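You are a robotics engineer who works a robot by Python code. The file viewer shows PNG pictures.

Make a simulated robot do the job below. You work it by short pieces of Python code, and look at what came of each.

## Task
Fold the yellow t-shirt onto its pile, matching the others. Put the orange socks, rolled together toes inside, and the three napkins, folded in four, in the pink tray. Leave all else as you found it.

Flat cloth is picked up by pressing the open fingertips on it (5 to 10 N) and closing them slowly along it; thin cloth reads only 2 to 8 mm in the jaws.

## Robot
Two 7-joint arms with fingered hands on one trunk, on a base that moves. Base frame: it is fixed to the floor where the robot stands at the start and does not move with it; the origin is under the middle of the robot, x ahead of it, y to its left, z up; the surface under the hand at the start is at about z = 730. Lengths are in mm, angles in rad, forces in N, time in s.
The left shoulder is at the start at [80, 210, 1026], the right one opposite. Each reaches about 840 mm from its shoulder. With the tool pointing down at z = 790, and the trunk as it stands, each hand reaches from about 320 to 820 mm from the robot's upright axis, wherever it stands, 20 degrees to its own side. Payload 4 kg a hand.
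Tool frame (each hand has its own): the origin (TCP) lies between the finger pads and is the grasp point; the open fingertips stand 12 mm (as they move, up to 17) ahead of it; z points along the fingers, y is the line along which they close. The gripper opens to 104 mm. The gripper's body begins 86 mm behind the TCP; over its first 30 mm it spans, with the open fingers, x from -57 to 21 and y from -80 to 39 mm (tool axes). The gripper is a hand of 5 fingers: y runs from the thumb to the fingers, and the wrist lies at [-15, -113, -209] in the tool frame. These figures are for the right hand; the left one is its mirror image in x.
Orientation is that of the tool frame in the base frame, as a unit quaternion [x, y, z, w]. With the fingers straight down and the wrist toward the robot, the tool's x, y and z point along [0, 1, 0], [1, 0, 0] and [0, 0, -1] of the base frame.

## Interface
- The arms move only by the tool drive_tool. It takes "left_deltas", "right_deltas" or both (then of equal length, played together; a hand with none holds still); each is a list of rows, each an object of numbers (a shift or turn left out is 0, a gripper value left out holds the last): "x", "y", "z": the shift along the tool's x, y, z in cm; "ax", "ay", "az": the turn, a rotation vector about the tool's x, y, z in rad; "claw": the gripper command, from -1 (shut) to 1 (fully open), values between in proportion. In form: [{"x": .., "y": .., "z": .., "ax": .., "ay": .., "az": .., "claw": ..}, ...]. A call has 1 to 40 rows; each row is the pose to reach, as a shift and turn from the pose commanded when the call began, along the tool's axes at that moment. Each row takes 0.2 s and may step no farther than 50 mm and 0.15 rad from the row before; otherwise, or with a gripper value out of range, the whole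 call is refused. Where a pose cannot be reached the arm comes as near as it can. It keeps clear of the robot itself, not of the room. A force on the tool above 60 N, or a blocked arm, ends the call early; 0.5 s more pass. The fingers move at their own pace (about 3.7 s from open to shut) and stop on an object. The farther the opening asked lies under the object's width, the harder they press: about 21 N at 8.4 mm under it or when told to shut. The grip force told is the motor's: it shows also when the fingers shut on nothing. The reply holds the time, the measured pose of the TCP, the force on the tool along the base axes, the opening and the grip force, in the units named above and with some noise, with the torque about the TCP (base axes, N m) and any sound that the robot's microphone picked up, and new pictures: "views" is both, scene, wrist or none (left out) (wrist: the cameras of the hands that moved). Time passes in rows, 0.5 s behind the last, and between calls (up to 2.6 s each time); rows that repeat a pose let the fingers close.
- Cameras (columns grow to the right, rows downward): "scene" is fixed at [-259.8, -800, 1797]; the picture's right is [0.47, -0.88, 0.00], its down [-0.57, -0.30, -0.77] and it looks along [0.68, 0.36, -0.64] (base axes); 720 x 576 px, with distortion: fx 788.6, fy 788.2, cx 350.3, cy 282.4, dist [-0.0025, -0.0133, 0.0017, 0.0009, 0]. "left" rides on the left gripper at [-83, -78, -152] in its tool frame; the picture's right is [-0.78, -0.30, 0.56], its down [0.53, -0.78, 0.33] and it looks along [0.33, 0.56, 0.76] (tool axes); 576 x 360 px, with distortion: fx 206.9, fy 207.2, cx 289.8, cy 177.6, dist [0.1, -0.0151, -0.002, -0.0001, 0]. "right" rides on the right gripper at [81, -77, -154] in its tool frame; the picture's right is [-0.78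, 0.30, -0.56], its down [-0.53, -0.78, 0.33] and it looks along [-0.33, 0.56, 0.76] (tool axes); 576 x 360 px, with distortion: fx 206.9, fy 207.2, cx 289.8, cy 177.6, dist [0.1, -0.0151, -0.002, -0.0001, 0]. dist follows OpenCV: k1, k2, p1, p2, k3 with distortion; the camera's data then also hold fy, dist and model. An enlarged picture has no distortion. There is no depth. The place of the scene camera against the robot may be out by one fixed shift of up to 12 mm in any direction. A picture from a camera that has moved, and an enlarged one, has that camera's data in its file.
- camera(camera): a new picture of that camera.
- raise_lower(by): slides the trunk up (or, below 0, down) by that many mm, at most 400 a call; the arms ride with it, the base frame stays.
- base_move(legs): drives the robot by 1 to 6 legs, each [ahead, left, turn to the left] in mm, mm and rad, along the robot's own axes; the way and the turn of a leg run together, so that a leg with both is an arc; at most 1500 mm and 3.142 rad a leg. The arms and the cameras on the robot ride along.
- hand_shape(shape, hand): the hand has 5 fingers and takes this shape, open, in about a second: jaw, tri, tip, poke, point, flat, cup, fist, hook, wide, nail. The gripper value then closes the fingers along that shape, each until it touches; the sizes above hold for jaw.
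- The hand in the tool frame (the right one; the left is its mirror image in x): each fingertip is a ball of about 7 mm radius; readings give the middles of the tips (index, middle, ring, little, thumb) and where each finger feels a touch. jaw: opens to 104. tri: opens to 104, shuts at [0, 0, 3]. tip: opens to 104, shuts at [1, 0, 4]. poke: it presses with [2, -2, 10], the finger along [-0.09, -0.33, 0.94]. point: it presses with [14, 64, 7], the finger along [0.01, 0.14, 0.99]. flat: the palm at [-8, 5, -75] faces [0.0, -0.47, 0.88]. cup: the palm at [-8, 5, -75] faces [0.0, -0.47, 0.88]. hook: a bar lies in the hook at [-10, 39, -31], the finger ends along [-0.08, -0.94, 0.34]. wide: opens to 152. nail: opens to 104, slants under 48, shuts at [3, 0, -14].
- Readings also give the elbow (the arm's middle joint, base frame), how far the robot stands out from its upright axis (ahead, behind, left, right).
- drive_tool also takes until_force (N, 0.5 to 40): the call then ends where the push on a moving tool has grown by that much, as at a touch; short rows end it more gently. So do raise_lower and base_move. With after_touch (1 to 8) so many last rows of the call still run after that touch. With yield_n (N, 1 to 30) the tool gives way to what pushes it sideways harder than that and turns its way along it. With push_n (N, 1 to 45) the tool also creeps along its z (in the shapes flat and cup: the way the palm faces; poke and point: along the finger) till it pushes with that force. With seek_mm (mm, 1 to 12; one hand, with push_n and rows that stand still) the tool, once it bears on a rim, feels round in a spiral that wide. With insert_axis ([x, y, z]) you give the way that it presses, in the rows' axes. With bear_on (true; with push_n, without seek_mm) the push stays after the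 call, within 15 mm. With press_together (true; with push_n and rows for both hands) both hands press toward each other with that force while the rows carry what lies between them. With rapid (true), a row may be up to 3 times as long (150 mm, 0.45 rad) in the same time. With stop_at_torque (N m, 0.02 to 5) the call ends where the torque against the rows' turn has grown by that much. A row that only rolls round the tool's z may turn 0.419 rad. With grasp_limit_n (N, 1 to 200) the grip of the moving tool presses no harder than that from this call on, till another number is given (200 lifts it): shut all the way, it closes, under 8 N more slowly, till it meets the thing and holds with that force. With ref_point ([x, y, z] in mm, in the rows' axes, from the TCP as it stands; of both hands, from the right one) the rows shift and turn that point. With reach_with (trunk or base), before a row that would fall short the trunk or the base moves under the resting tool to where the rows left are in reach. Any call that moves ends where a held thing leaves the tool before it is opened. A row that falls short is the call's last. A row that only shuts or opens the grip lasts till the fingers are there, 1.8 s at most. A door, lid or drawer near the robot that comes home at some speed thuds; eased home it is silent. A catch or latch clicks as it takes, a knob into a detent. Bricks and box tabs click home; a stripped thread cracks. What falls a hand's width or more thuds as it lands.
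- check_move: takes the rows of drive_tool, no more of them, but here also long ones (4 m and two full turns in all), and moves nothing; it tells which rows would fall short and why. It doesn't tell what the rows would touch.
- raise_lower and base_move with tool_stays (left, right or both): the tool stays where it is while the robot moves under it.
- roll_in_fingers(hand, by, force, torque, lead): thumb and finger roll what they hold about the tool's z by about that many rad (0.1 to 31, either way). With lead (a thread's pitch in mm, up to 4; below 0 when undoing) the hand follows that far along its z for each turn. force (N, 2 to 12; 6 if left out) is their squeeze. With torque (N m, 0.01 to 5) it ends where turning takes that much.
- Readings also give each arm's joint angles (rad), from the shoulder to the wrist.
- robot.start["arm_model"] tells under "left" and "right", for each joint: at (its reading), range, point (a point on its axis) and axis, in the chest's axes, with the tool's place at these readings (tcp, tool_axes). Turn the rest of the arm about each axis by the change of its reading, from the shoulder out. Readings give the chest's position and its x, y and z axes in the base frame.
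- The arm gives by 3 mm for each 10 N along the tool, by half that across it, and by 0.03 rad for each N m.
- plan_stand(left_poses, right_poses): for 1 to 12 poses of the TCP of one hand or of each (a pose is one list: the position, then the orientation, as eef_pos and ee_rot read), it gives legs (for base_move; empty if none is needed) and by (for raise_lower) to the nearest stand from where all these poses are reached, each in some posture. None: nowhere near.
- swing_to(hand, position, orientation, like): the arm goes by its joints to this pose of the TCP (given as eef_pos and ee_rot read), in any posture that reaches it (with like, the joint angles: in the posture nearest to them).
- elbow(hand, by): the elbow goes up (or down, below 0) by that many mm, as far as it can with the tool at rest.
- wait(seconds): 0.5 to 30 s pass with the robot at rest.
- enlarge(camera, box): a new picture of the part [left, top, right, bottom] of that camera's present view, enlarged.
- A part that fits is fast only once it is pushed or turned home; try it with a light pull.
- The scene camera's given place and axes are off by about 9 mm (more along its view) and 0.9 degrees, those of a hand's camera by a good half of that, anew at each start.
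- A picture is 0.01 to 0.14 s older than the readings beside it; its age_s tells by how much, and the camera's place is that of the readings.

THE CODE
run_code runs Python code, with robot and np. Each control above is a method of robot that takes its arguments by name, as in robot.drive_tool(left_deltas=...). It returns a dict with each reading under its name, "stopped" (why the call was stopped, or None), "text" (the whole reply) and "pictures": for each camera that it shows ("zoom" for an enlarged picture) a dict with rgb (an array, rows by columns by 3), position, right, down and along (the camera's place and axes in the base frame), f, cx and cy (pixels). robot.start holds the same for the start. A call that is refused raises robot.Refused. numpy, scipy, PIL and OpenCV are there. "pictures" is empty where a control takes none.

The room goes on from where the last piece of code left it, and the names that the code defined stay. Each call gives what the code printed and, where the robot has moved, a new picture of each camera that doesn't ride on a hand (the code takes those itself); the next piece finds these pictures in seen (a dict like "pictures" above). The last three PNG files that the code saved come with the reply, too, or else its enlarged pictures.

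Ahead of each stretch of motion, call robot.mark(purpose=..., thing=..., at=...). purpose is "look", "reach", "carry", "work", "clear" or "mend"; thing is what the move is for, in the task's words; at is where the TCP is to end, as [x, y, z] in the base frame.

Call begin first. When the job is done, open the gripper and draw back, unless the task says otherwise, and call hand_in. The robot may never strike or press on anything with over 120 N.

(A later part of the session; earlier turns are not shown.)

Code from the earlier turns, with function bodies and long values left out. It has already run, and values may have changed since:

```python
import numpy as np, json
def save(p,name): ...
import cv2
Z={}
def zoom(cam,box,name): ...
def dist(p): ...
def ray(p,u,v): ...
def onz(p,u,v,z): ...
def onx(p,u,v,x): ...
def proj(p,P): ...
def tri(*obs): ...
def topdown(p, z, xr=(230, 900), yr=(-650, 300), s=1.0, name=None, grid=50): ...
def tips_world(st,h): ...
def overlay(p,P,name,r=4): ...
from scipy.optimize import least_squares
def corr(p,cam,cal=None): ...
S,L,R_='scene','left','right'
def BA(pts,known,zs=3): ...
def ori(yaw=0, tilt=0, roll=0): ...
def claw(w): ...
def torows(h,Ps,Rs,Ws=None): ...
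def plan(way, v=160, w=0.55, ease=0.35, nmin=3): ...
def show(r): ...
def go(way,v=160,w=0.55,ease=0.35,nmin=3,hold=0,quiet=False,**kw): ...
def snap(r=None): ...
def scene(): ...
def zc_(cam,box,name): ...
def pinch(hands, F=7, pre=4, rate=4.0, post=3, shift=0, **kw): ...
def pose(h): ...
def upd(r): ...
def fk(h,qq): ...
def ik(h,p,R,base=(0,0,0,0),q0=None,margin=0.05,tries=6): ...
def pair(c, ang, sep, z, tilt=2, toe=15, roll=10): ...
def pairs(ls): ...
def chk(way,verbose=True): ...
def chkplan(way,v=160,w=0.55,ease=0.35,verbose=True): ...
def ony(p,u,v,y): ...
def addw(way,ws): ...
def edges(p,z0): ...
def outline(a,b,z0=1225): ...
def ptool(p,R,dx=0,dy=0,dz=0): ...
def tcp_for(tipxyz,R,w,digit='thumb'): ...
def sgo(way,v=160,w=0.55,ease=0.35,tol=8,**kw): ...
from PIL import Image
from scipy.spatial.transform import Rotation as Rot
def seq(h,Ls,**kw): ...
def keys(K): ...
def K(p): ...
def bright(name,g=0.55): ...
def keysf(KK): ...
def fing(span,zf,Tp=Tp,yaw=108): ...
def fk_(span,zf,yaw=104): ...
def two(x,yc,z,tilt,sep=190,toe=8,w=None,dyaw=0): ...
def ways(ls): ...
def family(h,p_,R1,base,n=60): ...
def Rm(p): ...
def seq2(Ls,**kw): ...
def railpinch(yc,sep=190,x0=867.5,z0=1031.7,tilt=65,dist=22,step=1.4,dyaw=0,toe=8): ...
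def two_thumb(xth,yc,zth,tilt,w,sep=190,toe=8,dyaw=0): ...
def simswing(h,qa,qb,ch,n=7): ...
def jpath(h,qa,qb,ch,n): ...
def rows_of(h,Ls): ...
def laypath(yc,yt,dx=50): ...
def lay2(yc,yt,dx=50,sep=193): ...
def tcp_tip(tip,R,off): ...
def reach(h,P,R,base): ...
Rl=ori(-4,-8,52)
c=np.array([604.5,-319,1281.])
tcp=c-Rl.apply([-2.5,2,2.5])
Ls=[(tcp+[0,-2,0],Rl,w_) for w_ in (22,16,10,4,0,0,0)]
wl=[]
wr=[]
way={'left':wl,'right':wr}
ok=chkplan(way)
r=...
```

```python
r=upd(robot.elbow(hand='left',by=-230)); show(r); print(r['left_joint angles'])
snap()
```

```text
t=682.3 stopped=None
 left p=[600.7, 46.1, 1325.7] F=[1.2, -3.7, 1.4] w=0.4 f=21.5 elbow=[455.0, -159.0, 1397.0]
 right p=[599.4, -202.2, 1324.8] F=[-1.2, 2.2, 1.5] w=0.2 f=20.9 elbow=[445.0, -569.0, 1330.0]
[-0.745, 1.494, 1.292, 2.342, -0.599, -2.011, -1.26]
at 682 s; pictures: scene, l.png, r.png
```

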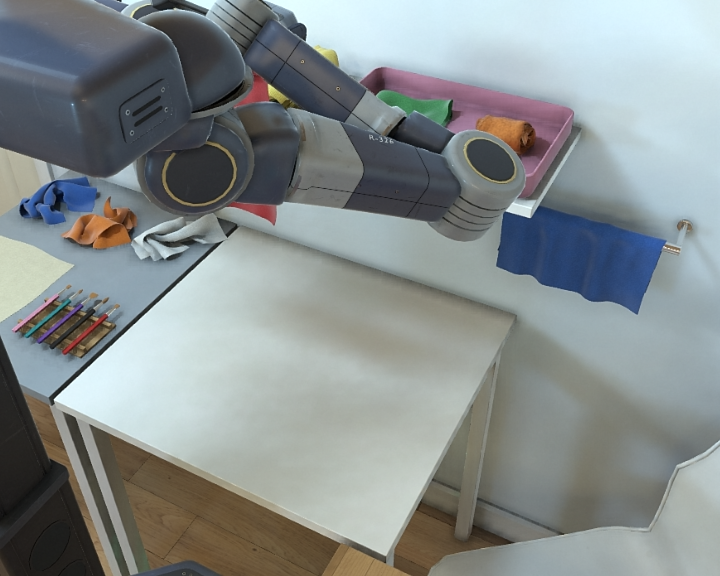

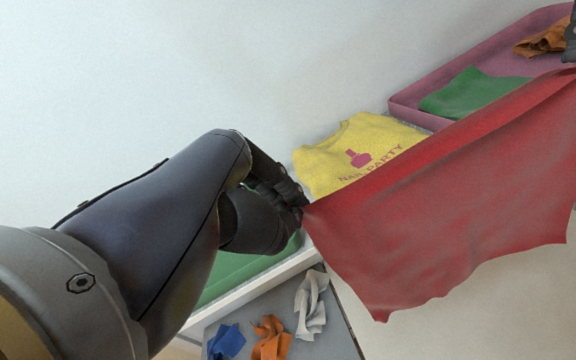

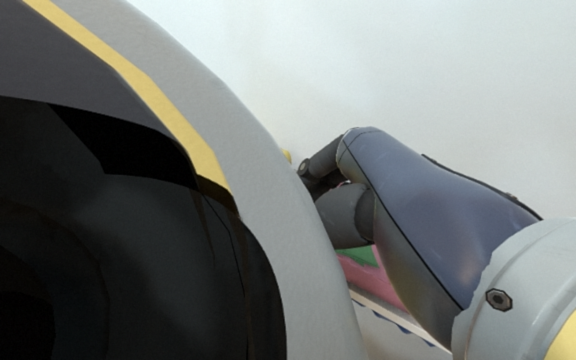

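```python
print([l for l in r['text'].split('\n') if 'elbow' in l or 'stopped' in l][:4], r['text'][:200])
q=np.array(r['left_joint angles']); ch=np.array([169,-153,1424.])
def selfmotion(h,P,R,base,q0,els):
    out=[]
    Rb=Rot.from_euler('z',base[2],degrees=True); o=np.array([base[0],base[1],1024+base[3]]); pc=Rb.inv().apply(np.array(P,float)-o); Rc=(Rb.inv()*R).as_matrix(); x=np.array(q0,float)
    for ez in els:
        def f(v):
            Pp,Rr,pts=fk(h,v); return np.r_[Pp-pc,200*Rot.from_matrix(Rr@Rc.T).as_rotvec(),0.5*(pts[3][2]+o[2]-ez),0.05*(v-x)]
        x=least_squares(f,x).x; out.append((x.round(2),(Rb.apply(fk(h,x)[2][3])+o).round()))
    return out
for tilt,z in ((22,1325),(45,1325),(45,1270)):
    print(tilt,z)
    for a_,b_ in selfmotion('left',[600,46,z],ori(-6,tilt,14),(169,-153,0,400),q,(1390,1330,1270,1210,1160)): print('  ',a_,b_)
```

```text
['left_elbow: [455.0, -159.0, 1397.0]', 'right_elbow: [445.0, -569.0, 1330.0]'] clock: 682.3
left_eef_pos: [600.7, 46.1, 1325.7]
left_ee_rot: [0.742, 0.632, 0.037, 0.22]
left_ft_force: [1.2, -3.7, 1.4]
left_ft_torque: [0.18, 0.1, 0.05]
left_gripper_width: 0.4
left_finger_force: 2
22 1325
   [-0.76  1.47  1.29  2.34 -0.58 -1.99 -1.23] [ 450. -160. 1390.]
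   [-0.69  1.28  1.18  2.34 -0.4  -2.09 -1.02] [ 456. -136. 1330.]
   [-0.58  1.06  1.04  2.34 -0.16 -2.16 -0.75] [ 454.  -96. 1270.]
   [-0.34  0.82  0.77  2.34  0.18 -2.15 -0.39] [ 441.  -25. 1210.]
   [ 0.38  0.61 -0.    2.34  0.65 -1.93  0.13] [ 392.  116. 1166.]
45 1325
   [-0.76  1.44  1.78  2.46  0.09 -2.01 -1.49] [ 451. -160. 1390.]
   [-0.79  1.24  1.71  2.46  0.25 -1.98 -1.27] [ 433. -158. 1330.]
   [-0.82  1.02  1.65  2.46  0.41 -1.91 -1.05] [ 409. -143. 1270.]
   [-0.83  0.78  1.56  2.46  0.56 -1.79 -0.82] [ 375. -110. 1210.]
   [-0.8   0.5   1.44  2.46  0.69 -1.63 -0.6 ] [ 333.  -57. 1160.]
45 1270
   [-0.73  1.42  2.09  2.39  0.23 -2.01 -1.71] [ 459. -152. 1390.]
   [-0.83  1.22  2.02  2.39  0.42 -1.94 -1.48] [ 426. -164. 1330.]
   [-0.94  1.    1.98  2.39  0.58 -1.82 -1.26] [ 384. -160. 1270.]
   [-1.08  0.75  1.96  2.39  0.73 -1.65 -1.04] [ 330. -135. 1210.]
   [-1.3   0.47  2.01  2.39  0.84 -1.44 -0.82] [ 269.  -84. 1160.]
at 682 s; pictures: none, as the robot has not moved
```

```python
def cor(x,z,tilt,yc=-78,sep=245,yaw=0,rl=12,rr=-16):
    return {'left':(np.array([x,yc+sep/2,z],float),ori(-6+yaw,tilt,rl)),'right':(np.array([x,yc-sep/2,z],float),ori(6+yaw,tilt,rr))}
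way=ways([cor(612,1295,44)])
ok=chkplan(way); print(ok)
if ok:
    r=sgo(way,v=100); print(r['left_joint angles'],r['right_joint angles'])
    ez=r['left_elbow'][2]
    if ez>1220:
        r=upd(robot.elbow(hand='left',by=1165-ez)); show(r); print(r['left_joint angles'])
    print(r['stands out'])
```

```text
True
t=684.1 stopped=None
 left p=[612.7, 45.0, 1295.7] F=[1.4, -2.7, -0.2] w=0.4 f=21.1 elbow=[443.0, -170.0, 1396.0]
 right p=[612.3, -202.1, 1295.4] F=[-0.2, 2.4, -0.1] w=0.4 f=20.6 elbow=[382.0, -580.0, 1267.0]
[-0.803, 1.45, 1.923, 2.428, 0.148, -1.908, -1.616] [0.946, 1.004, -1.791, 2.41, -0.269, -1.189, 1.4]
t=686.2 stopped=None
 left p=[612.8, 44.7, 1295.6] F=[0.1, -3.5, 0.4] w=0.2 f=21.1 elbow=[304.0, -79.0, 1162.0]
 right p=[612.2, -202.0, 1295.6] F=[0.2, 1.9, 0.6] w=0.4 f=20.4 elbow=[383.0, -580.0, 1267.0]
[-1.054, 0.503, 1.677, 2.426, 0.663, -1.501, -0.717]
[470.0, 270.0, 330.0, 500.0]
at 686 s; pictures: scene
```

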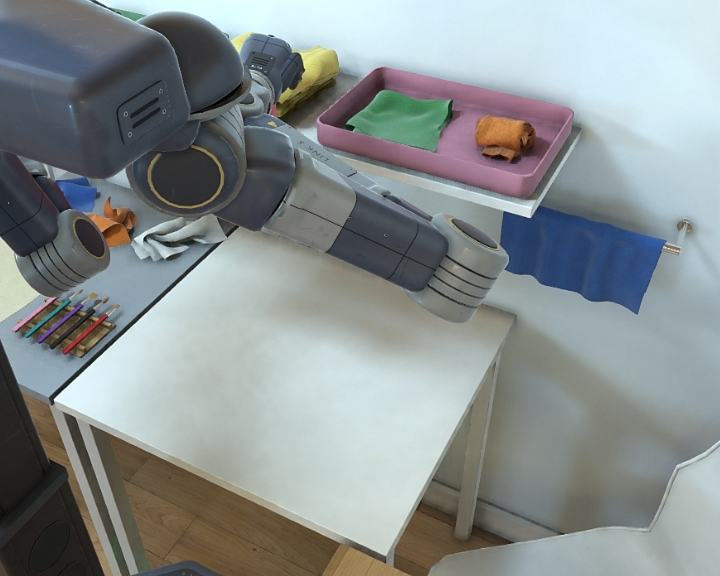

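```python
r=upd(robot.raise_lower(by=-260)); show(r)
ph1=[cor(618,1012,44),cor(650,985,42),cor(700,940,40),cor(748,893,38),cor(783,858,36)]
ph2=[cor(765,850,36),cor(705,825,37),cor(662,778,38),cor(648,749,38)]
print(chkplan(ways(ph1+ph2)))
snap()
```

```text
t=690.4 stopped=None
 left p=[611.4, 44.8, 1036.1] F=[-0.4, -3.6, -0.5] w=0.2 f=20.9 elbow=[301.0, -78.0, 902.0]
 right p=[611.5, -201.8, 1036.8] F=[0.1, -0.2, -1.2] w=0.4 f=20.5 elbow=[383.0, -580.0, 1007.0]
True
at 691 s; pictures: scene, l.png, r.png
```

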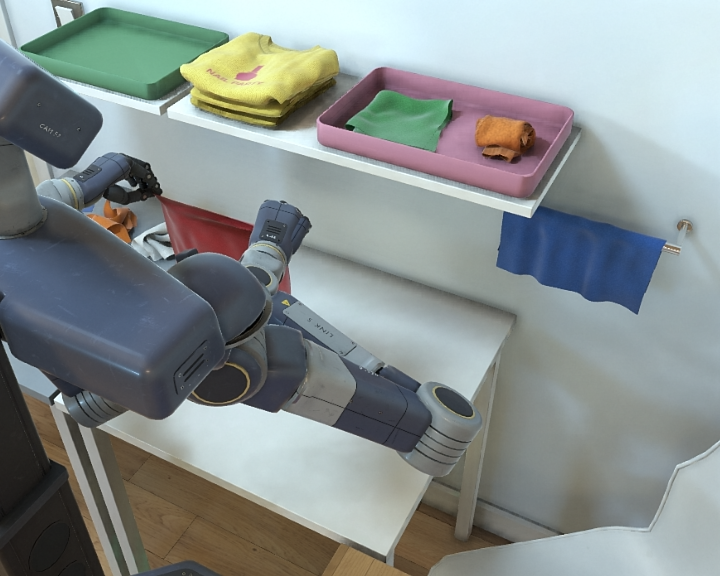

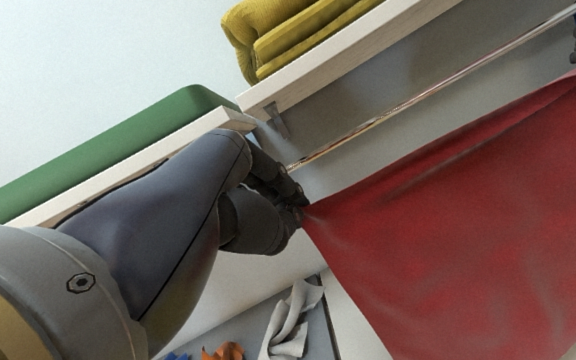

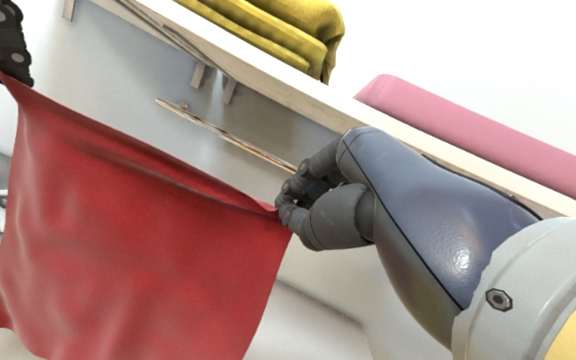

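```python
robot.mark(purpose="work",thing="red napkin",at=[783,-200,858])
ph1=[cor(606,1010,44,sep=243),cor(645,990,42,sep=243),cor(700,943,40,sep=243),cor(748,895,38,sep=243),cor(783,858,36,sep=243)]
r=sgo(ways(ph1),v=110)
ph2=[cor(768,853,36,sep=243),cor(710,828,36,sep=243),cor(678,800,34,sep=243)]
snap(); zc_(S,[150,200,400,400],'z3.png'); print(r['left_joint angles'],r['right_joint angles'])
```

```text
t=694.3 stopped=None
 left p=[784.0, 43.0, 857.3] F=[-0.9, -0.9, 0.2] w=0.4 f=21.0 elbow=[354.0, -71.0, 914.0]
 right p=[784.0, -200.1, 857.8] F=[-0.7, -0.2, 0.1] w=0.4 f=20.8 elbow=[408.0, -537.0, 978.0]
[-0.771, 0.593, 1.426, 1.569, 0.599, -1.014, -1.121] [0.75, 0.892, -1.726, 1.545, -0.414, -0.564, 1.648]
at 694 s; pictures: scene, l.png, r.png, z3.png
```

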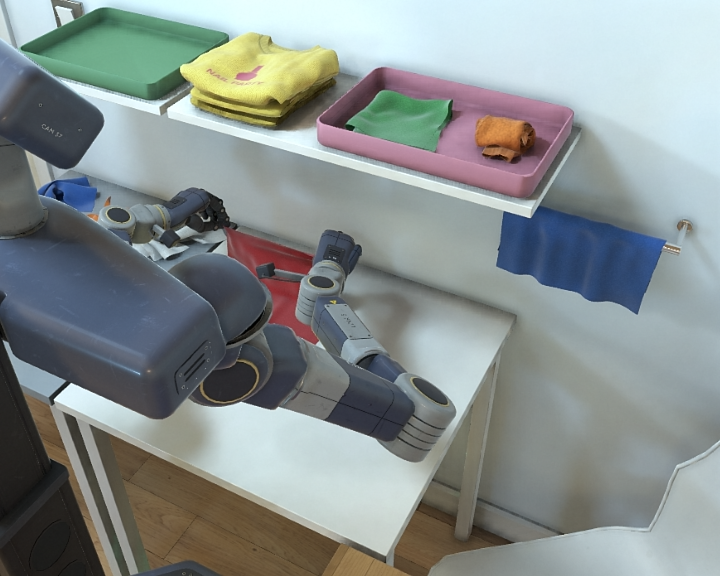

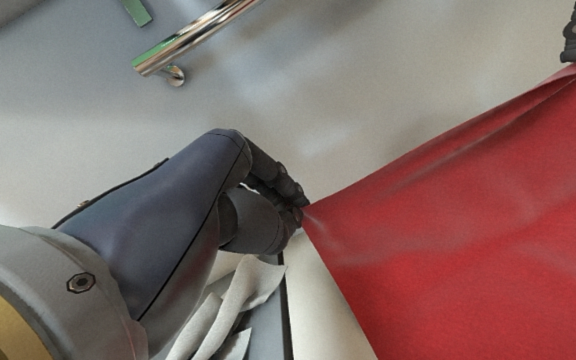

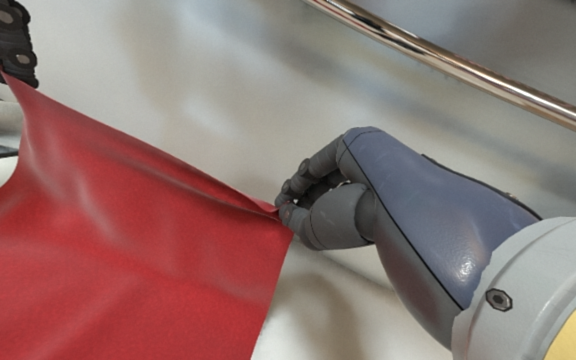

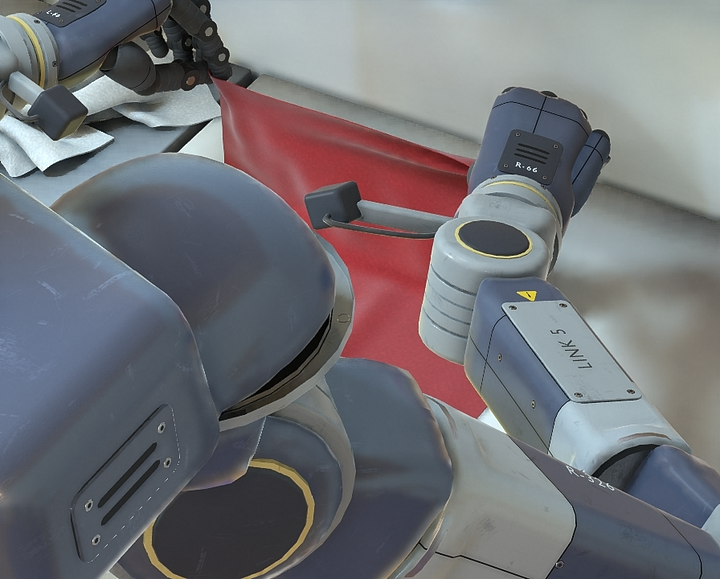

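```python
ph2=[cor(762,853,35,sep=243),cor(705,826,31,sep=243),cor(668,790,27,sep=243)]
r=sgo(ways(ph2),v=100)
snap(); topdown(Z['left'],731,(570,830),(-250,100),2,'td.png',25); topdown(Z['right'],731,(570,830),(-250,100),2,'td2.png',25)
```

```text
t=696.5 stopped=None
 left p=[667.8, 42.4, 790.8] F=[-0.3, 0.4, 0.5] w=0.4 f=21.1 elbow=[259.0, -82.0, 899.0]
 right p=[667.7, -199.3, 790.1] F=[-0.2, -1.5, -0.2] w=0.4 f=21.6 elbow=[349.0, -555.0, 957.0]
at 697 s; pictures: scene, r.png, td.png, td2.png
```

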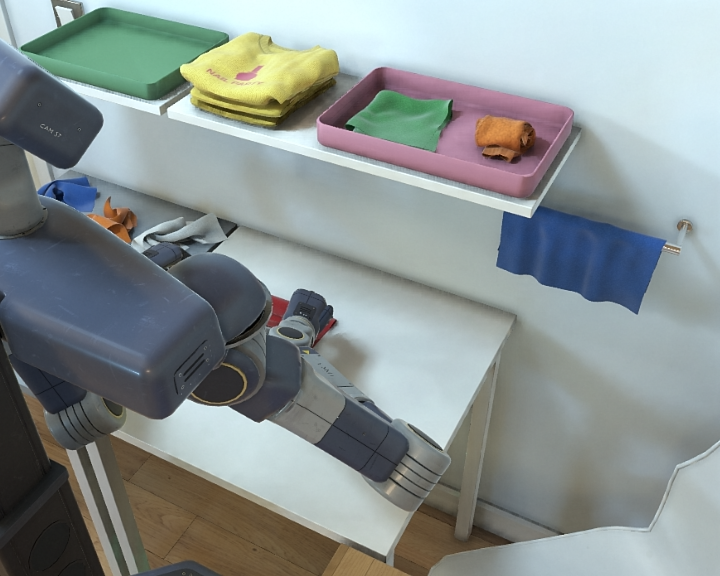

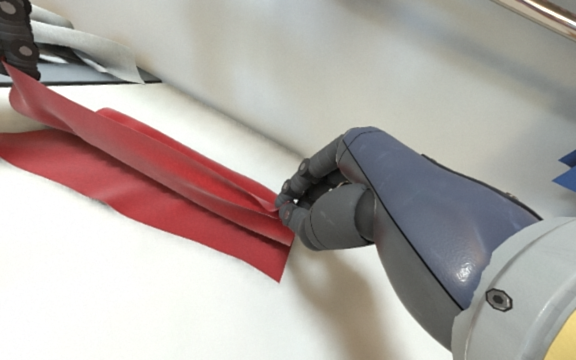

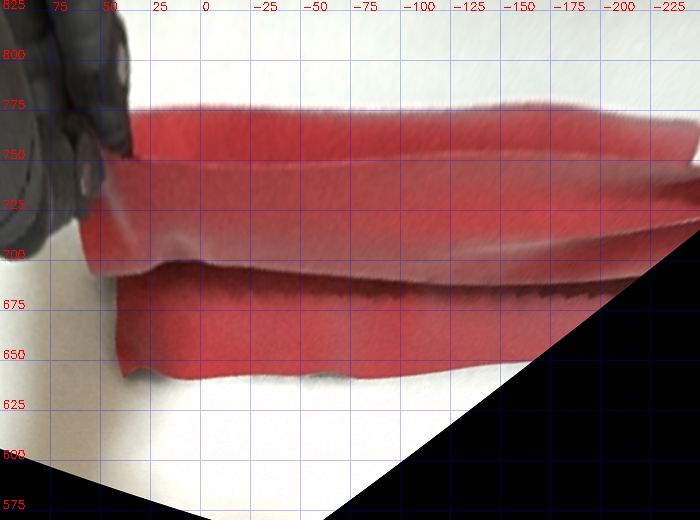

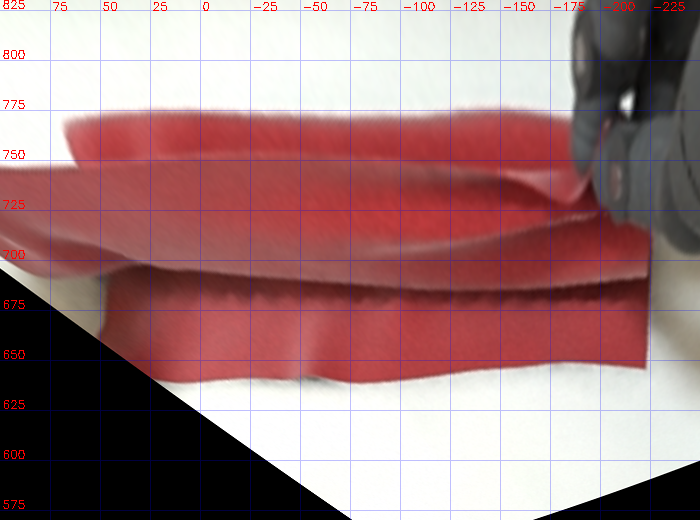

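```python
ph=[cor(715,828,31,-81,243),cor(772,850,35,-84,243),cor(801,842,36,-86,243)]
r=sgo(ways(ph),v=120)
ph=[cor(778,840,35,-87,243),cor(718,822,31,-88,243),cor(672,785,30,-88,243),cor(656,762,32,-88,243)]
r=sgo(ways(ph),v=100)
snap(); topdown(Z['left'],731,(570,830),(-250,100),2,'td.png',25); topdown(Z['right'],731,(570,830),(-250,100),2,'td2.png',25)
```

```text
t=698.8 stopped=None
 left p=[801.0, 35.6, 841.6] F=[0.0, -1.0, -0.2] w=0.4 f=20.9 elbow=[359.0, -67.0, 914.0]
 right p=[801.2, -207.5, 842.3] F=[-1.8, 1.0, -0.1] w=0.4 f=21.3 elbow=[411.0, -531.0, 976.0]
t=701.4 stopped=None
 left p=[656.2, 33.0, 761.7] F=[-0.1, -0.2, -0.8] w=0.4 f=21.2 elbow=[238.0, -91.0, 903.0]
 right p=[655.7, -209.4, 761.9] F=[0.6, -0.4, -0.8] w=0.4 f=21.1 elbow=[291.0, -543.0, 928.0]
at 701 s; pictures: scene, r.png, td.png, td2.png
```

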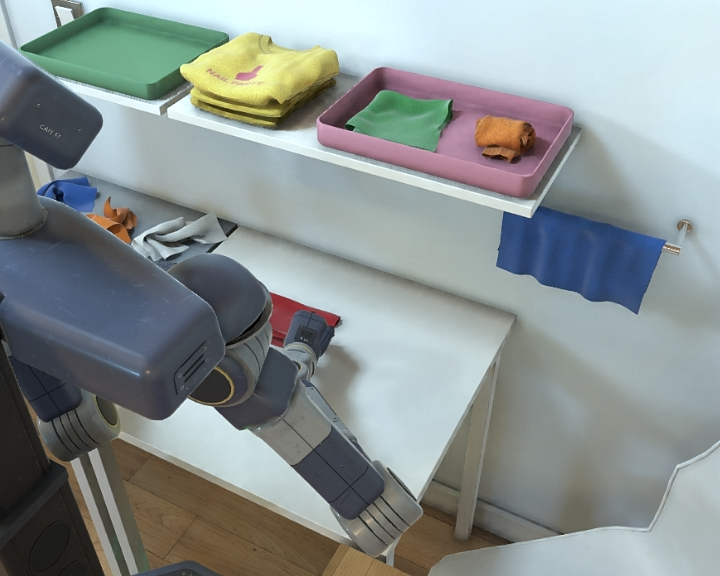

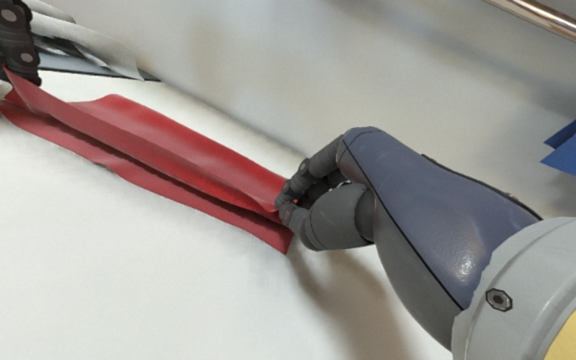

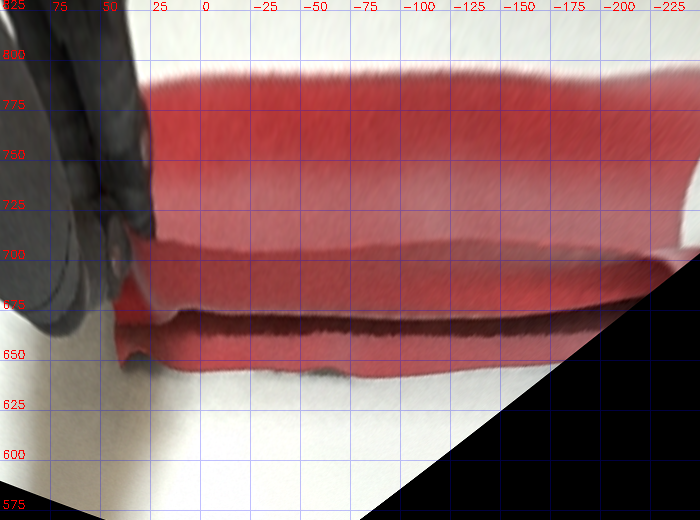

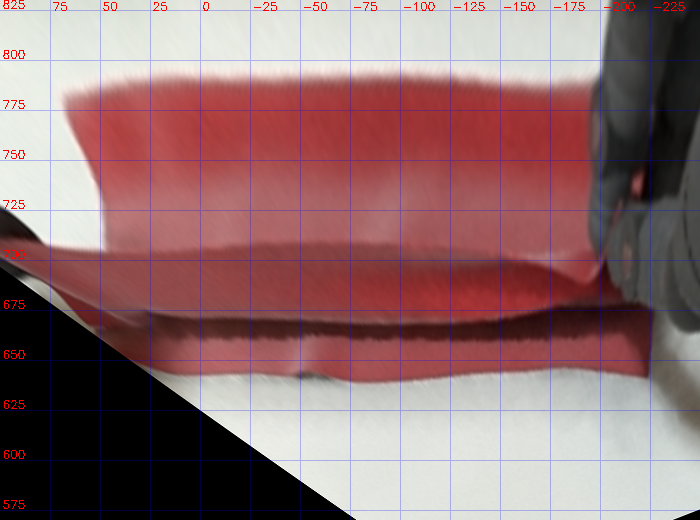

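```python
robot.mark(purpose="clear",thing="red napkin",at=[615,-209,790])
def corw(x,z,tilt,w,**k):
    c=cor(x,z,tilt,-88,245,**k); return {h:c[h]+(w,) for h in c}
Ls=[corw(652,754,28,0,rl=9,rr=-12),corw(648,749,23,0,rl=6,rr=-8),corw(647,748,19,7,rl=4,rr=-5),corw(645,747.5,16,14,rl=2,rr=-2),corw(642,747.5,14,17,rl=0,rr=0),corw(634,747.5,12,17,rl=0,rr=0),corw(624,748,12,17,rl=0,rr=0),corw(614,752,12,18,rl=0,rr=0),corw(608,768,10,24,rl=0,rr=0),corw(608,790,8,30,rl=0,rr=0),corw(615,808,6,36,rl=0,rr=0)]
r=seq2(Ls)
snap(); topdown(Z['left'],731,(570,830),(-250,100),2,'td.png',25); topdown(Z['right'],731,(570,830),(-250,100),2,'td2.png',25)
```

```text
t=704.0 stopped=None
 left p=[615.1, 35.1, 808.0] F=[1.0, -1.4, -1.3] w=34.8 f=0.0 elbow=[268.0, -136.0, 936.0]
 right p=[614.8, -210.4, 807.8] F=[0.4, 0.7, -1.6] w=33.9 f=0.1 elbow=[383.0, -517.0, 944.0]
at 704 s; pictures: scene, r.png, td.png, td2.png
```

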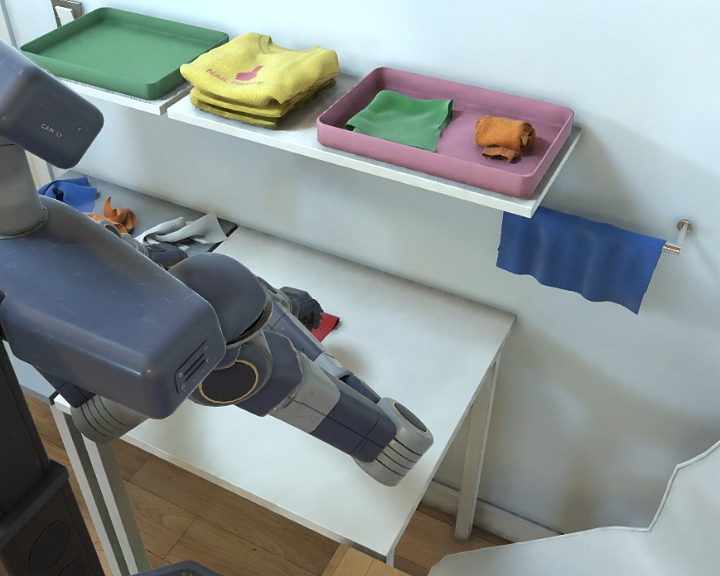

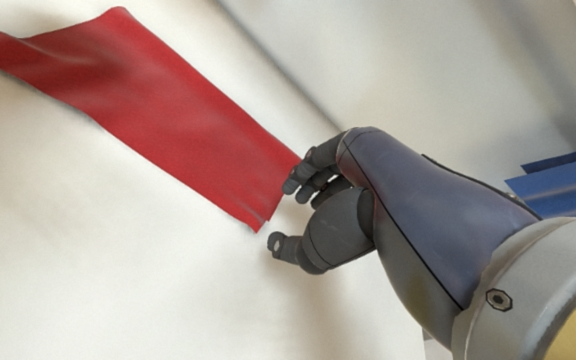

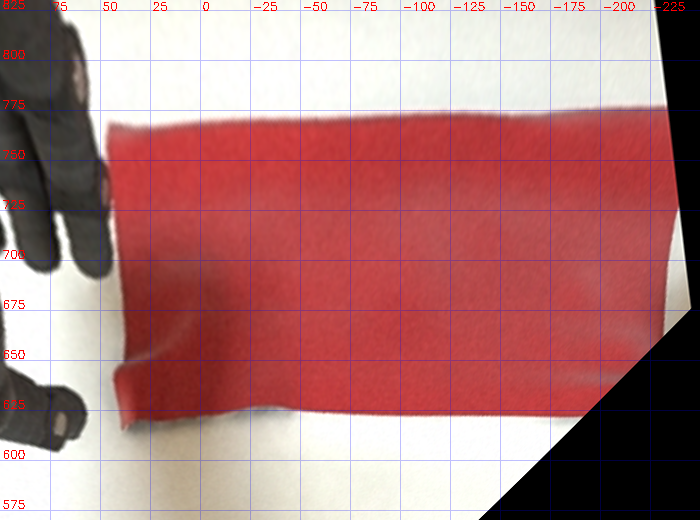

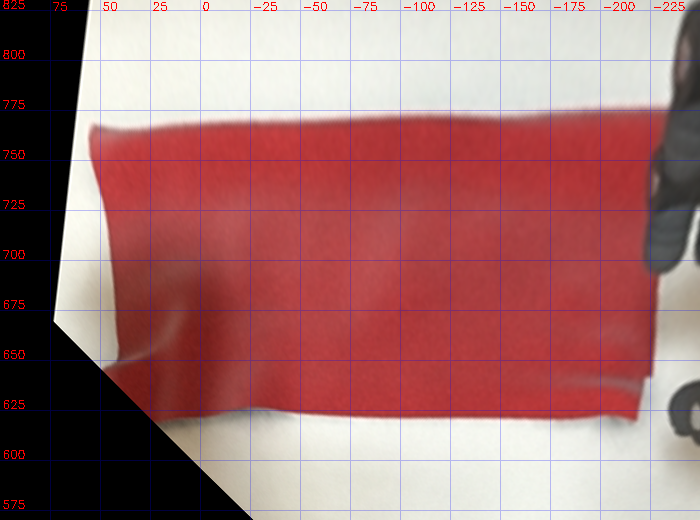

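```python
import copy
Rr=ori(90,4); P0=np.array([599.4,-299.8,1345.0])
pc=dict(Z['right']); p_,R1=pose('right')
T=Rr*R1.inv()
pc['position']=P0+T.apply(np.array(Z['right']['position'])-p_)
for k in ('right','down','along'): pc[k]=T.apply(np.array(Z['right'][k]))
for z in (150,250,350):
    print(z,[ (onz(pc,u,v,z)[:2]-[169,-153]).round() for u,v in ((0,148),(40,149),(75,152),(105,161),(121,172),(77,162),(57,183))])
zc_(S,[100,440,420,576],'z3.png'); bright('z3.png',1.8)
sc=Z['z3.png']
```

```text
150 [array([-314.,  145.]), array([-237.,  208.]), array([-152.,  263.]), array([-45., 287.]), array([ 38., 271.]), array([-115.,  223.]), array([-98., 103.])]
250 [array([-265.,  116.]), array([-193.,  175.]), array([-114.,  226.]), array([-15., 248.]), array([ 62., 233.]), array([-80., 189.]), array([-64.,  78.])]
350 [array([-215.,   88.]), array([-149.,  141.]), array([-77., 188.]), array([ 14., 209.]), array([ 85., 196.]), array([-45., 155.]), array([-31.,  53.])]
at 704 s; pictures: z3.png
```

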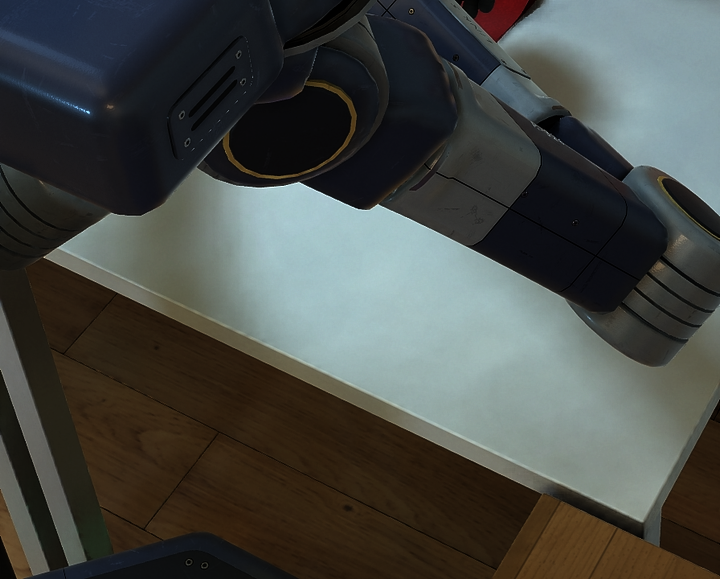

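```python
robot.mark(purpose="reach",thing="blue napkin",at=[867,-724,1032])
r=upd(robot.base_move(legs=[[30,-7.5,-0.35]])); show(r); print(r['robot x, y, heading'],r['chest position'],r['left_joint angles'],r['right_joint angles'])
snap(); print(pose('left')[1].as_euler('zyx',degrees=True))
```

```text
t=705.3 stopped=None
 left p=[680.7, -144.7, 807.8] F=[-0.8, -1.9, -0.4] w=35.0 f=0.1 elbow=[295.0, -184.0, 936.0]
 right p=[595.5, -375.3, 807.7] F=[0.5, -0.2, -0.4] w=35.2 f=0.1 elbow=[271.0, -581.0, 944.0]
[199.5, -164.1, -0.352] [199.9, -167.0, 1164.4] [-1.381, 0.686, 1.876, 2.035, -0.103, -1.232, -0.871] [0.766, 0.735, -1.758, 1.939, 0.059, -1.363, 1.098]
[-63.29   5.51 177.61]
at 705 s; pictures: scene, l.png, r.png
```

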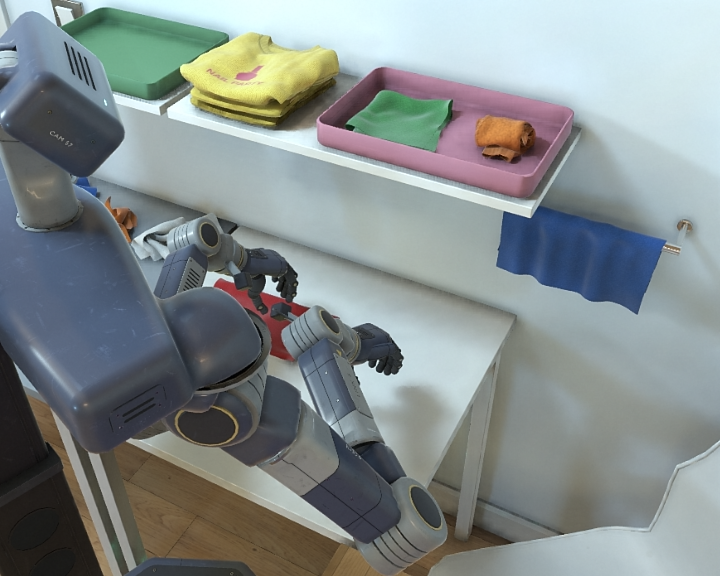

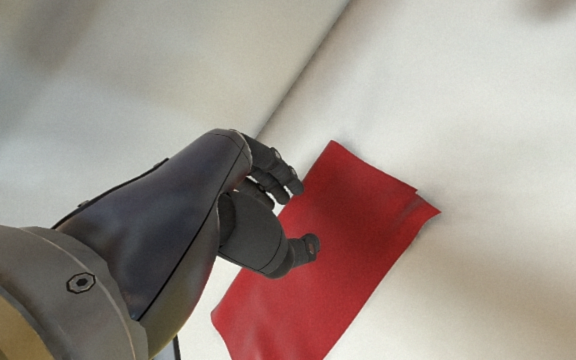

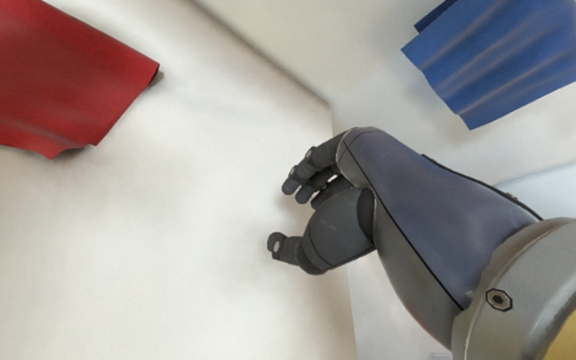

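```python
print(onz(Z['left'],418,190,731),onz(Z['left'],441,212,732), onz(Z['right'],97,146,731))
print('blue FL',onx(Z['right'],401,49,853),'FR',onx(Z['right'],470,130,853))
ycb=-631
def twob(x,yc,z,tilt,w=None,sep=188,yl=-20,yr=-3):
    out={}
    for h,sg,ya in (('left',1,yl),('right',-1,yr)):
        e=(np.array([x,yc+sg*sep/2,z],float),ori(ya,tilt)); out[h]=e+((w,) if w is not None else ())
    return out
app=[{'left':([690,-300,880],ori(-24,28),42),'right':([640,-520,880],ori(-10,28),42)},
     {'left':([720,-450,980],ori(-22,52),50),'right':([700,-655,980],ori(-6,52),50)},
     twob(790,ycb,1030,65,50),twob(838,ycb,1032,65,50)]
rest=[twob(872,ycb,1030,65),twob(800,ycb,1040,65),twob(735,ycb+20,1030,62),twob(700,-520,975,45,yl=-17,yr=0),twob(650,-430,920,28,yl=-12,yr=4),twob(606,-390,885,14,yl=-9,yr=7),twob(602,-388,858,12,yl=-8,yr=8),twob(734,-388,750,8,yl=-8,yr=8)]
print(chkplan(ways(app))); print(chkplan(ways(app+rest)))
```

```text
[ 641.81 -228.79  731.  ] [ 617.04 -219.26  732.  ] [ 642.9  -226.32  731.  ]
blue FL [ 853.   -496.86  903.53] FR [ 853.   -755.09  897.73]
True
left hand would fall short: row 32 (row 32: the arm would meet the robot's body; short by 4.0 mm and 0.017 rad; another posture of the arm reaches the last pose; with reach_with the robot looks for a place from which the rows are in reach)
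False
at 705 s; pictures: scene
```

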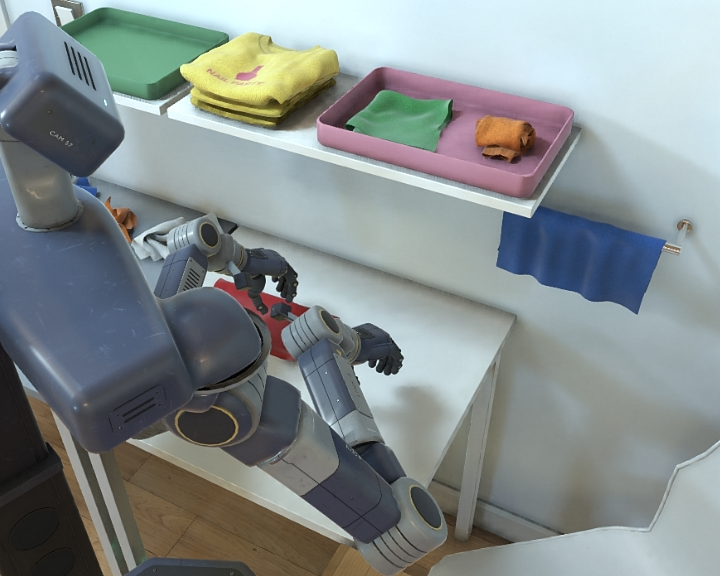

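```python
ycb=-629
app=[{'left':([690,-300,880],ori(-24,28),42),'right':([640,-520,880],ori(-10,28),42)},
     {'left':([720,-450,980],ori(-22,52),50),'right':([700,-655,980],ori(-6,52),50)},
     twob(790,ycb,1030,65,50),twob(832,ycb,1032,65,50)]
r=sgo(ways(app),v=170,w=0.7); print(r['left_joint angles'],r['right_joint angles'],r['chest position'])
snap()
for h in ('left','right'):
    im=np.array(Z[h]['rgb']).copy()
    for y in range(-790,-400,10):
        u,v=proj(Z[h],[868,y,1031.3])[0]; cv2.circle(im,(int(round(u)),int(round(v))),1,(0,255,0),-1)
    Image.fromarray(cv2.resize(im,None,fx=1.6,fy=1.6)).save(h[0]+'.png')
```

```text
t=709.9 stopped=None
 left p=[832.2, -534.4, 1032.7] F=[-2.4, 0.3, 0.8] w=49.1 f=0.1 elbow=[361.0, -272.0, 1048.0]
 right p=[831.8, -722.6, 1032.2] F=[-0.8, -2.0, -1.1] w=48.8 f=0.1 elbow=[305.0, -632.0, 1022.0]
[-1.089, 1.185, 1.363, 0.817, -0.431, 0.44, -0.731] [0.74, 1.103, -1.152, 0.82, 0.077, 0.4, 0.904] [200.1, -168.0, 1164.5]
at 710 s; pictures: scene, l.png, r.png
```

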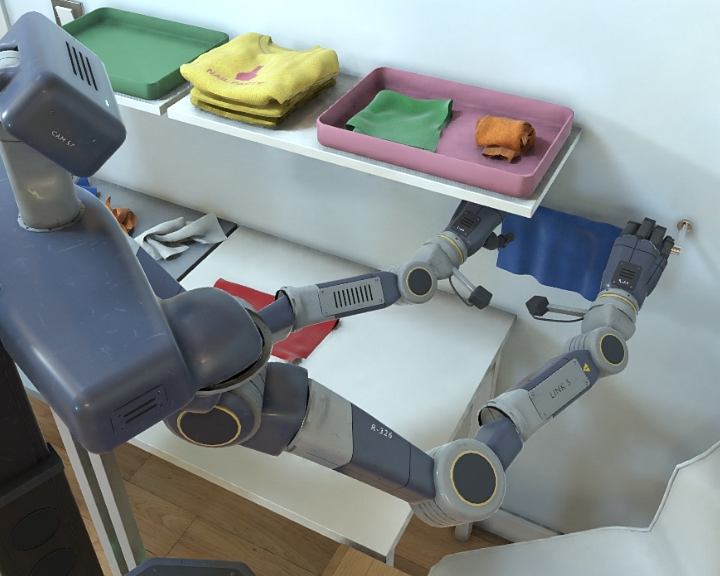

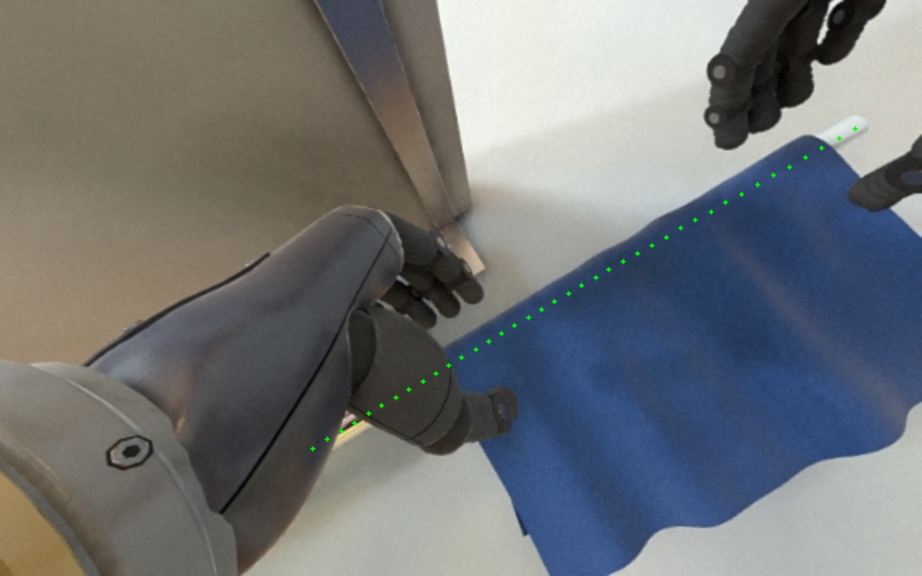

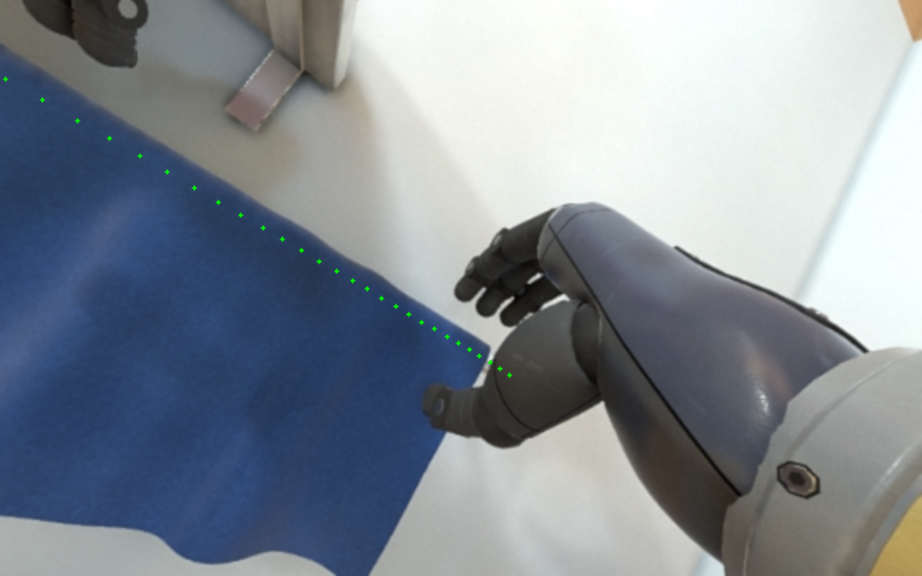

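```python
print('top right',tri((Z['left'],808/1.6,136/1.6),(Z['right'],489/1.6,348/1.6)))
ycb=-633; Rr=ori(-3,65); RL=ori(-20,65); yR=ycb-94; yL=ycb+94
def rf(phi,rad,w):   # right TCP for the fingertip at this angle round the rail
    f=np.array([868-rad*np.sin(np.radians(phi)),yR,1031.3+rad*np.cos(np.radians(phi))])
    o=Rr.apply([0,w/2+7.5,4]); return (np.array([f[0]-o[0],yR,f[2]-o[2]]),Rr,w)
def lf(x,z,w): return (np.array([x,yL,z]),RL,w)
Ls=[{'right':rf(14,23,46),'left':lf(840,1032,48)},{'right':rf(10,18,44),'left':lf(848,1032,46)},{'right':rf(8,14.3,44),'left':lf(855,1032,44)},{'right':rf(7,14.3,44),'left':lf(861,1032,42)},
    {'right':rf(-4,14.3,44),'left':lf(865,1031.8,40)},{'right':rf(-15,14.3,44),'left':lf(867,1031.7,40)},{'right':rf(-26,14.3,44),'left':lf(867,1031.7,40)},{'right':rf(-37,14.6,44),'left':lf(867,1031.7,40)}]
robot.mark(purpose="work",thing="blue napkin",at=[861,yR,1018])
r=seq2(Ls)
snap(); zc_(R_,[200,130,400,360],'z2.png'); zc_(S,[480,190,700,340],'z3.png')
```

```text
top right (array([ 856.6, -757.1, 1039.5]), [0.9, 0.9])
t=712.0 stopped=None
 left p=[867.0, -538.4, 1032.2] F=[-1.7, 0.6, 0.6] w=39.6 f=0.0 elbow=[401.0, -270.0, 1055.0]
 right p=[860.7, -727.9, 1018.9] F=[0.0, -3.8, 2.3] w=45.8 f=0.2 elbow=[341.0, -617.0, 1029.0]
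at 712 s; pictures: scene, r.png, z2.png, z3.png
```

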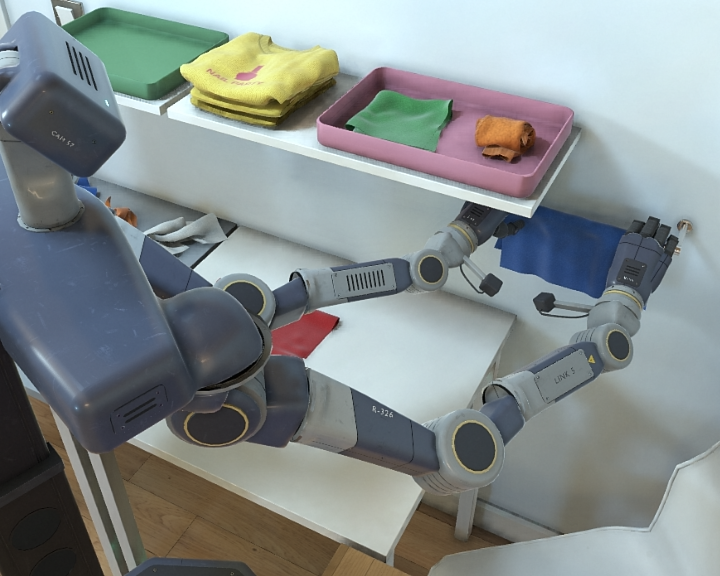

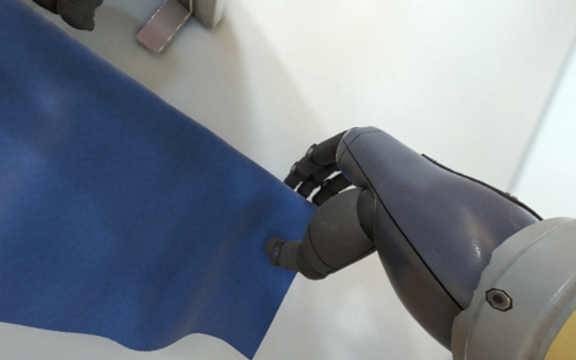

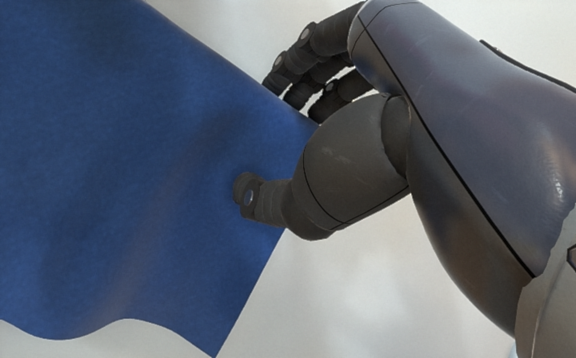

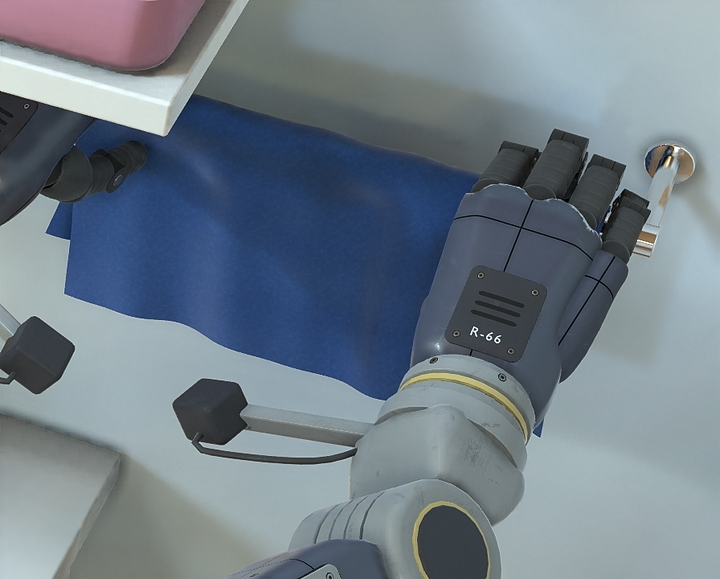

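```python
p=Z['z3.png']
print('back right',[onx(p,541,437,x).round() for x in (870,880,890)])
print('front left',[onx(p,65,293,x).round() for x in (850,860,870)],'back left',[onx(p,47,233,x).round() for x in (870,880,890)])
print('front right',[onx(Z['right'],251,359,x).round() for x in (850,860,870)])
zc_(L,[300,200,576,360],'z1.png')
print('\n'.join(l for l in r['text'].split('\n') if 'fingertips' in l or 'touch' in l))
```

```text
back right [array([ 870., -765.,  896.]), array([ 880., -765.,  888.]), array([ 890., -765.,  880.])]
front left [array([ 850., -513.,  913.]), array([ 860., -510.,  905.]), array([ 870., -508.,  897.])] back left [array([ 870., -493.,  933.]), array([ 880., -490.,  925.]), array([ 890., -488.,  918.])]
front right [array([ 850., -756.,  912.]), array([ 860., -764.,  905.]), array([ 870., -771.,  899.])]
left_fingertips: [[-5.7, 27.6, 3.2], [10.4, 26.6, 3.8], [27.5, 27.3, 0.6], [41.4, 30.3, -11.5], [0.0, -27.6, 3.1]]
right_fingertips: [[5.3, 29.7, 3.8], [-11.3, 29.6, 3.6], [-27.8, 29.8, 0.9], [-42.5, 30.9, -12.0], [0.1, -30.2, 3.5]]
at 714 s; pictures: z1.png
```

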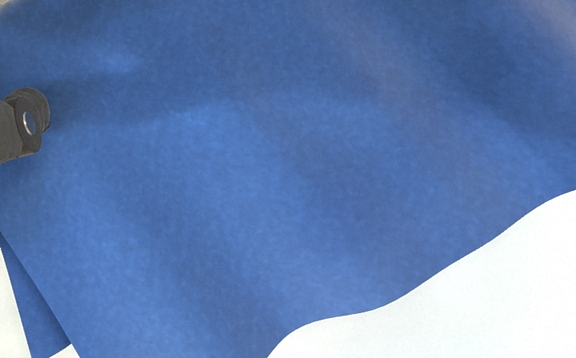

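```python
Ls=[{'right':rf(-37,15.3,38),'left':lf(867,1031.7,34)},{'right':rf(-37,15.6,32),'left':lf(867,1031.7,28)},{'right':rf(-37,16,26),'left':lf(867,1031.7,22)},{'right':rf(-37,16.3,20),'left':lf(867,1031.7,14)}]
def both(x,z,w): return {'right':(np.array([x,yR,z]),Rr,w),'left':lf(x-0.5,z,w)}
Ls+=[both(867.5,1031.7,10),both(867.5,1031.7,0),both(867.5,1031.7,0)]
for i in range(1,18):
    d=i*1.4; Ls.append(both(867.5-d*np.sin(np.radians(65)),1031.7+d*np.cos(np.radians(65))*0.8,0))
Ls.append(Ls[-1])
robot.mark(purpose="work",thing="blue napkin",at=[846,yR,1040])
r=seq2(Ls,grasp_limit_n=10)
print('\n'.join(l for l in r['text'].split('\n') if 'fingertips' in l or 'touch' in l))
snap(); zc_(R_,[200,130,360,290],'z2.png'); zc_(L,[220,130,380,290],'z1.png')
```

```text
t=720.9 stopped=None
 left p=[845.4, -538.9, 1039.7] F=[-0.7, 0.2, 0.5] w=2.4 f=10.2 elbow=[376.0, -274.0, 1055.0]
 right p=[845.5, -726.1, 1039.7] F=[-0.1, -1.6, -0.1] w=6.2 f=9.8 elbow=[320.0, -631.0, 1032.0]
left_fingertips: [[-5.6, 7.4, 3.2], [11.2, 6.1, 2.6], [27.6, 2.4, -0.6], [41.3, 3.1, -12.5], [-0.2, -6.1, 1.8]]
right_fingertips: [[5.6, 9.3, 3.2], [-11.1, 7.0, 3.4], [-28.2, 4.7, 0.4], [-42.0, 7.2, -11.3], [0.5, -3.9, 0.8]]
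at 721 s; pictures: scene, r.png, z2.png, z1.png
```

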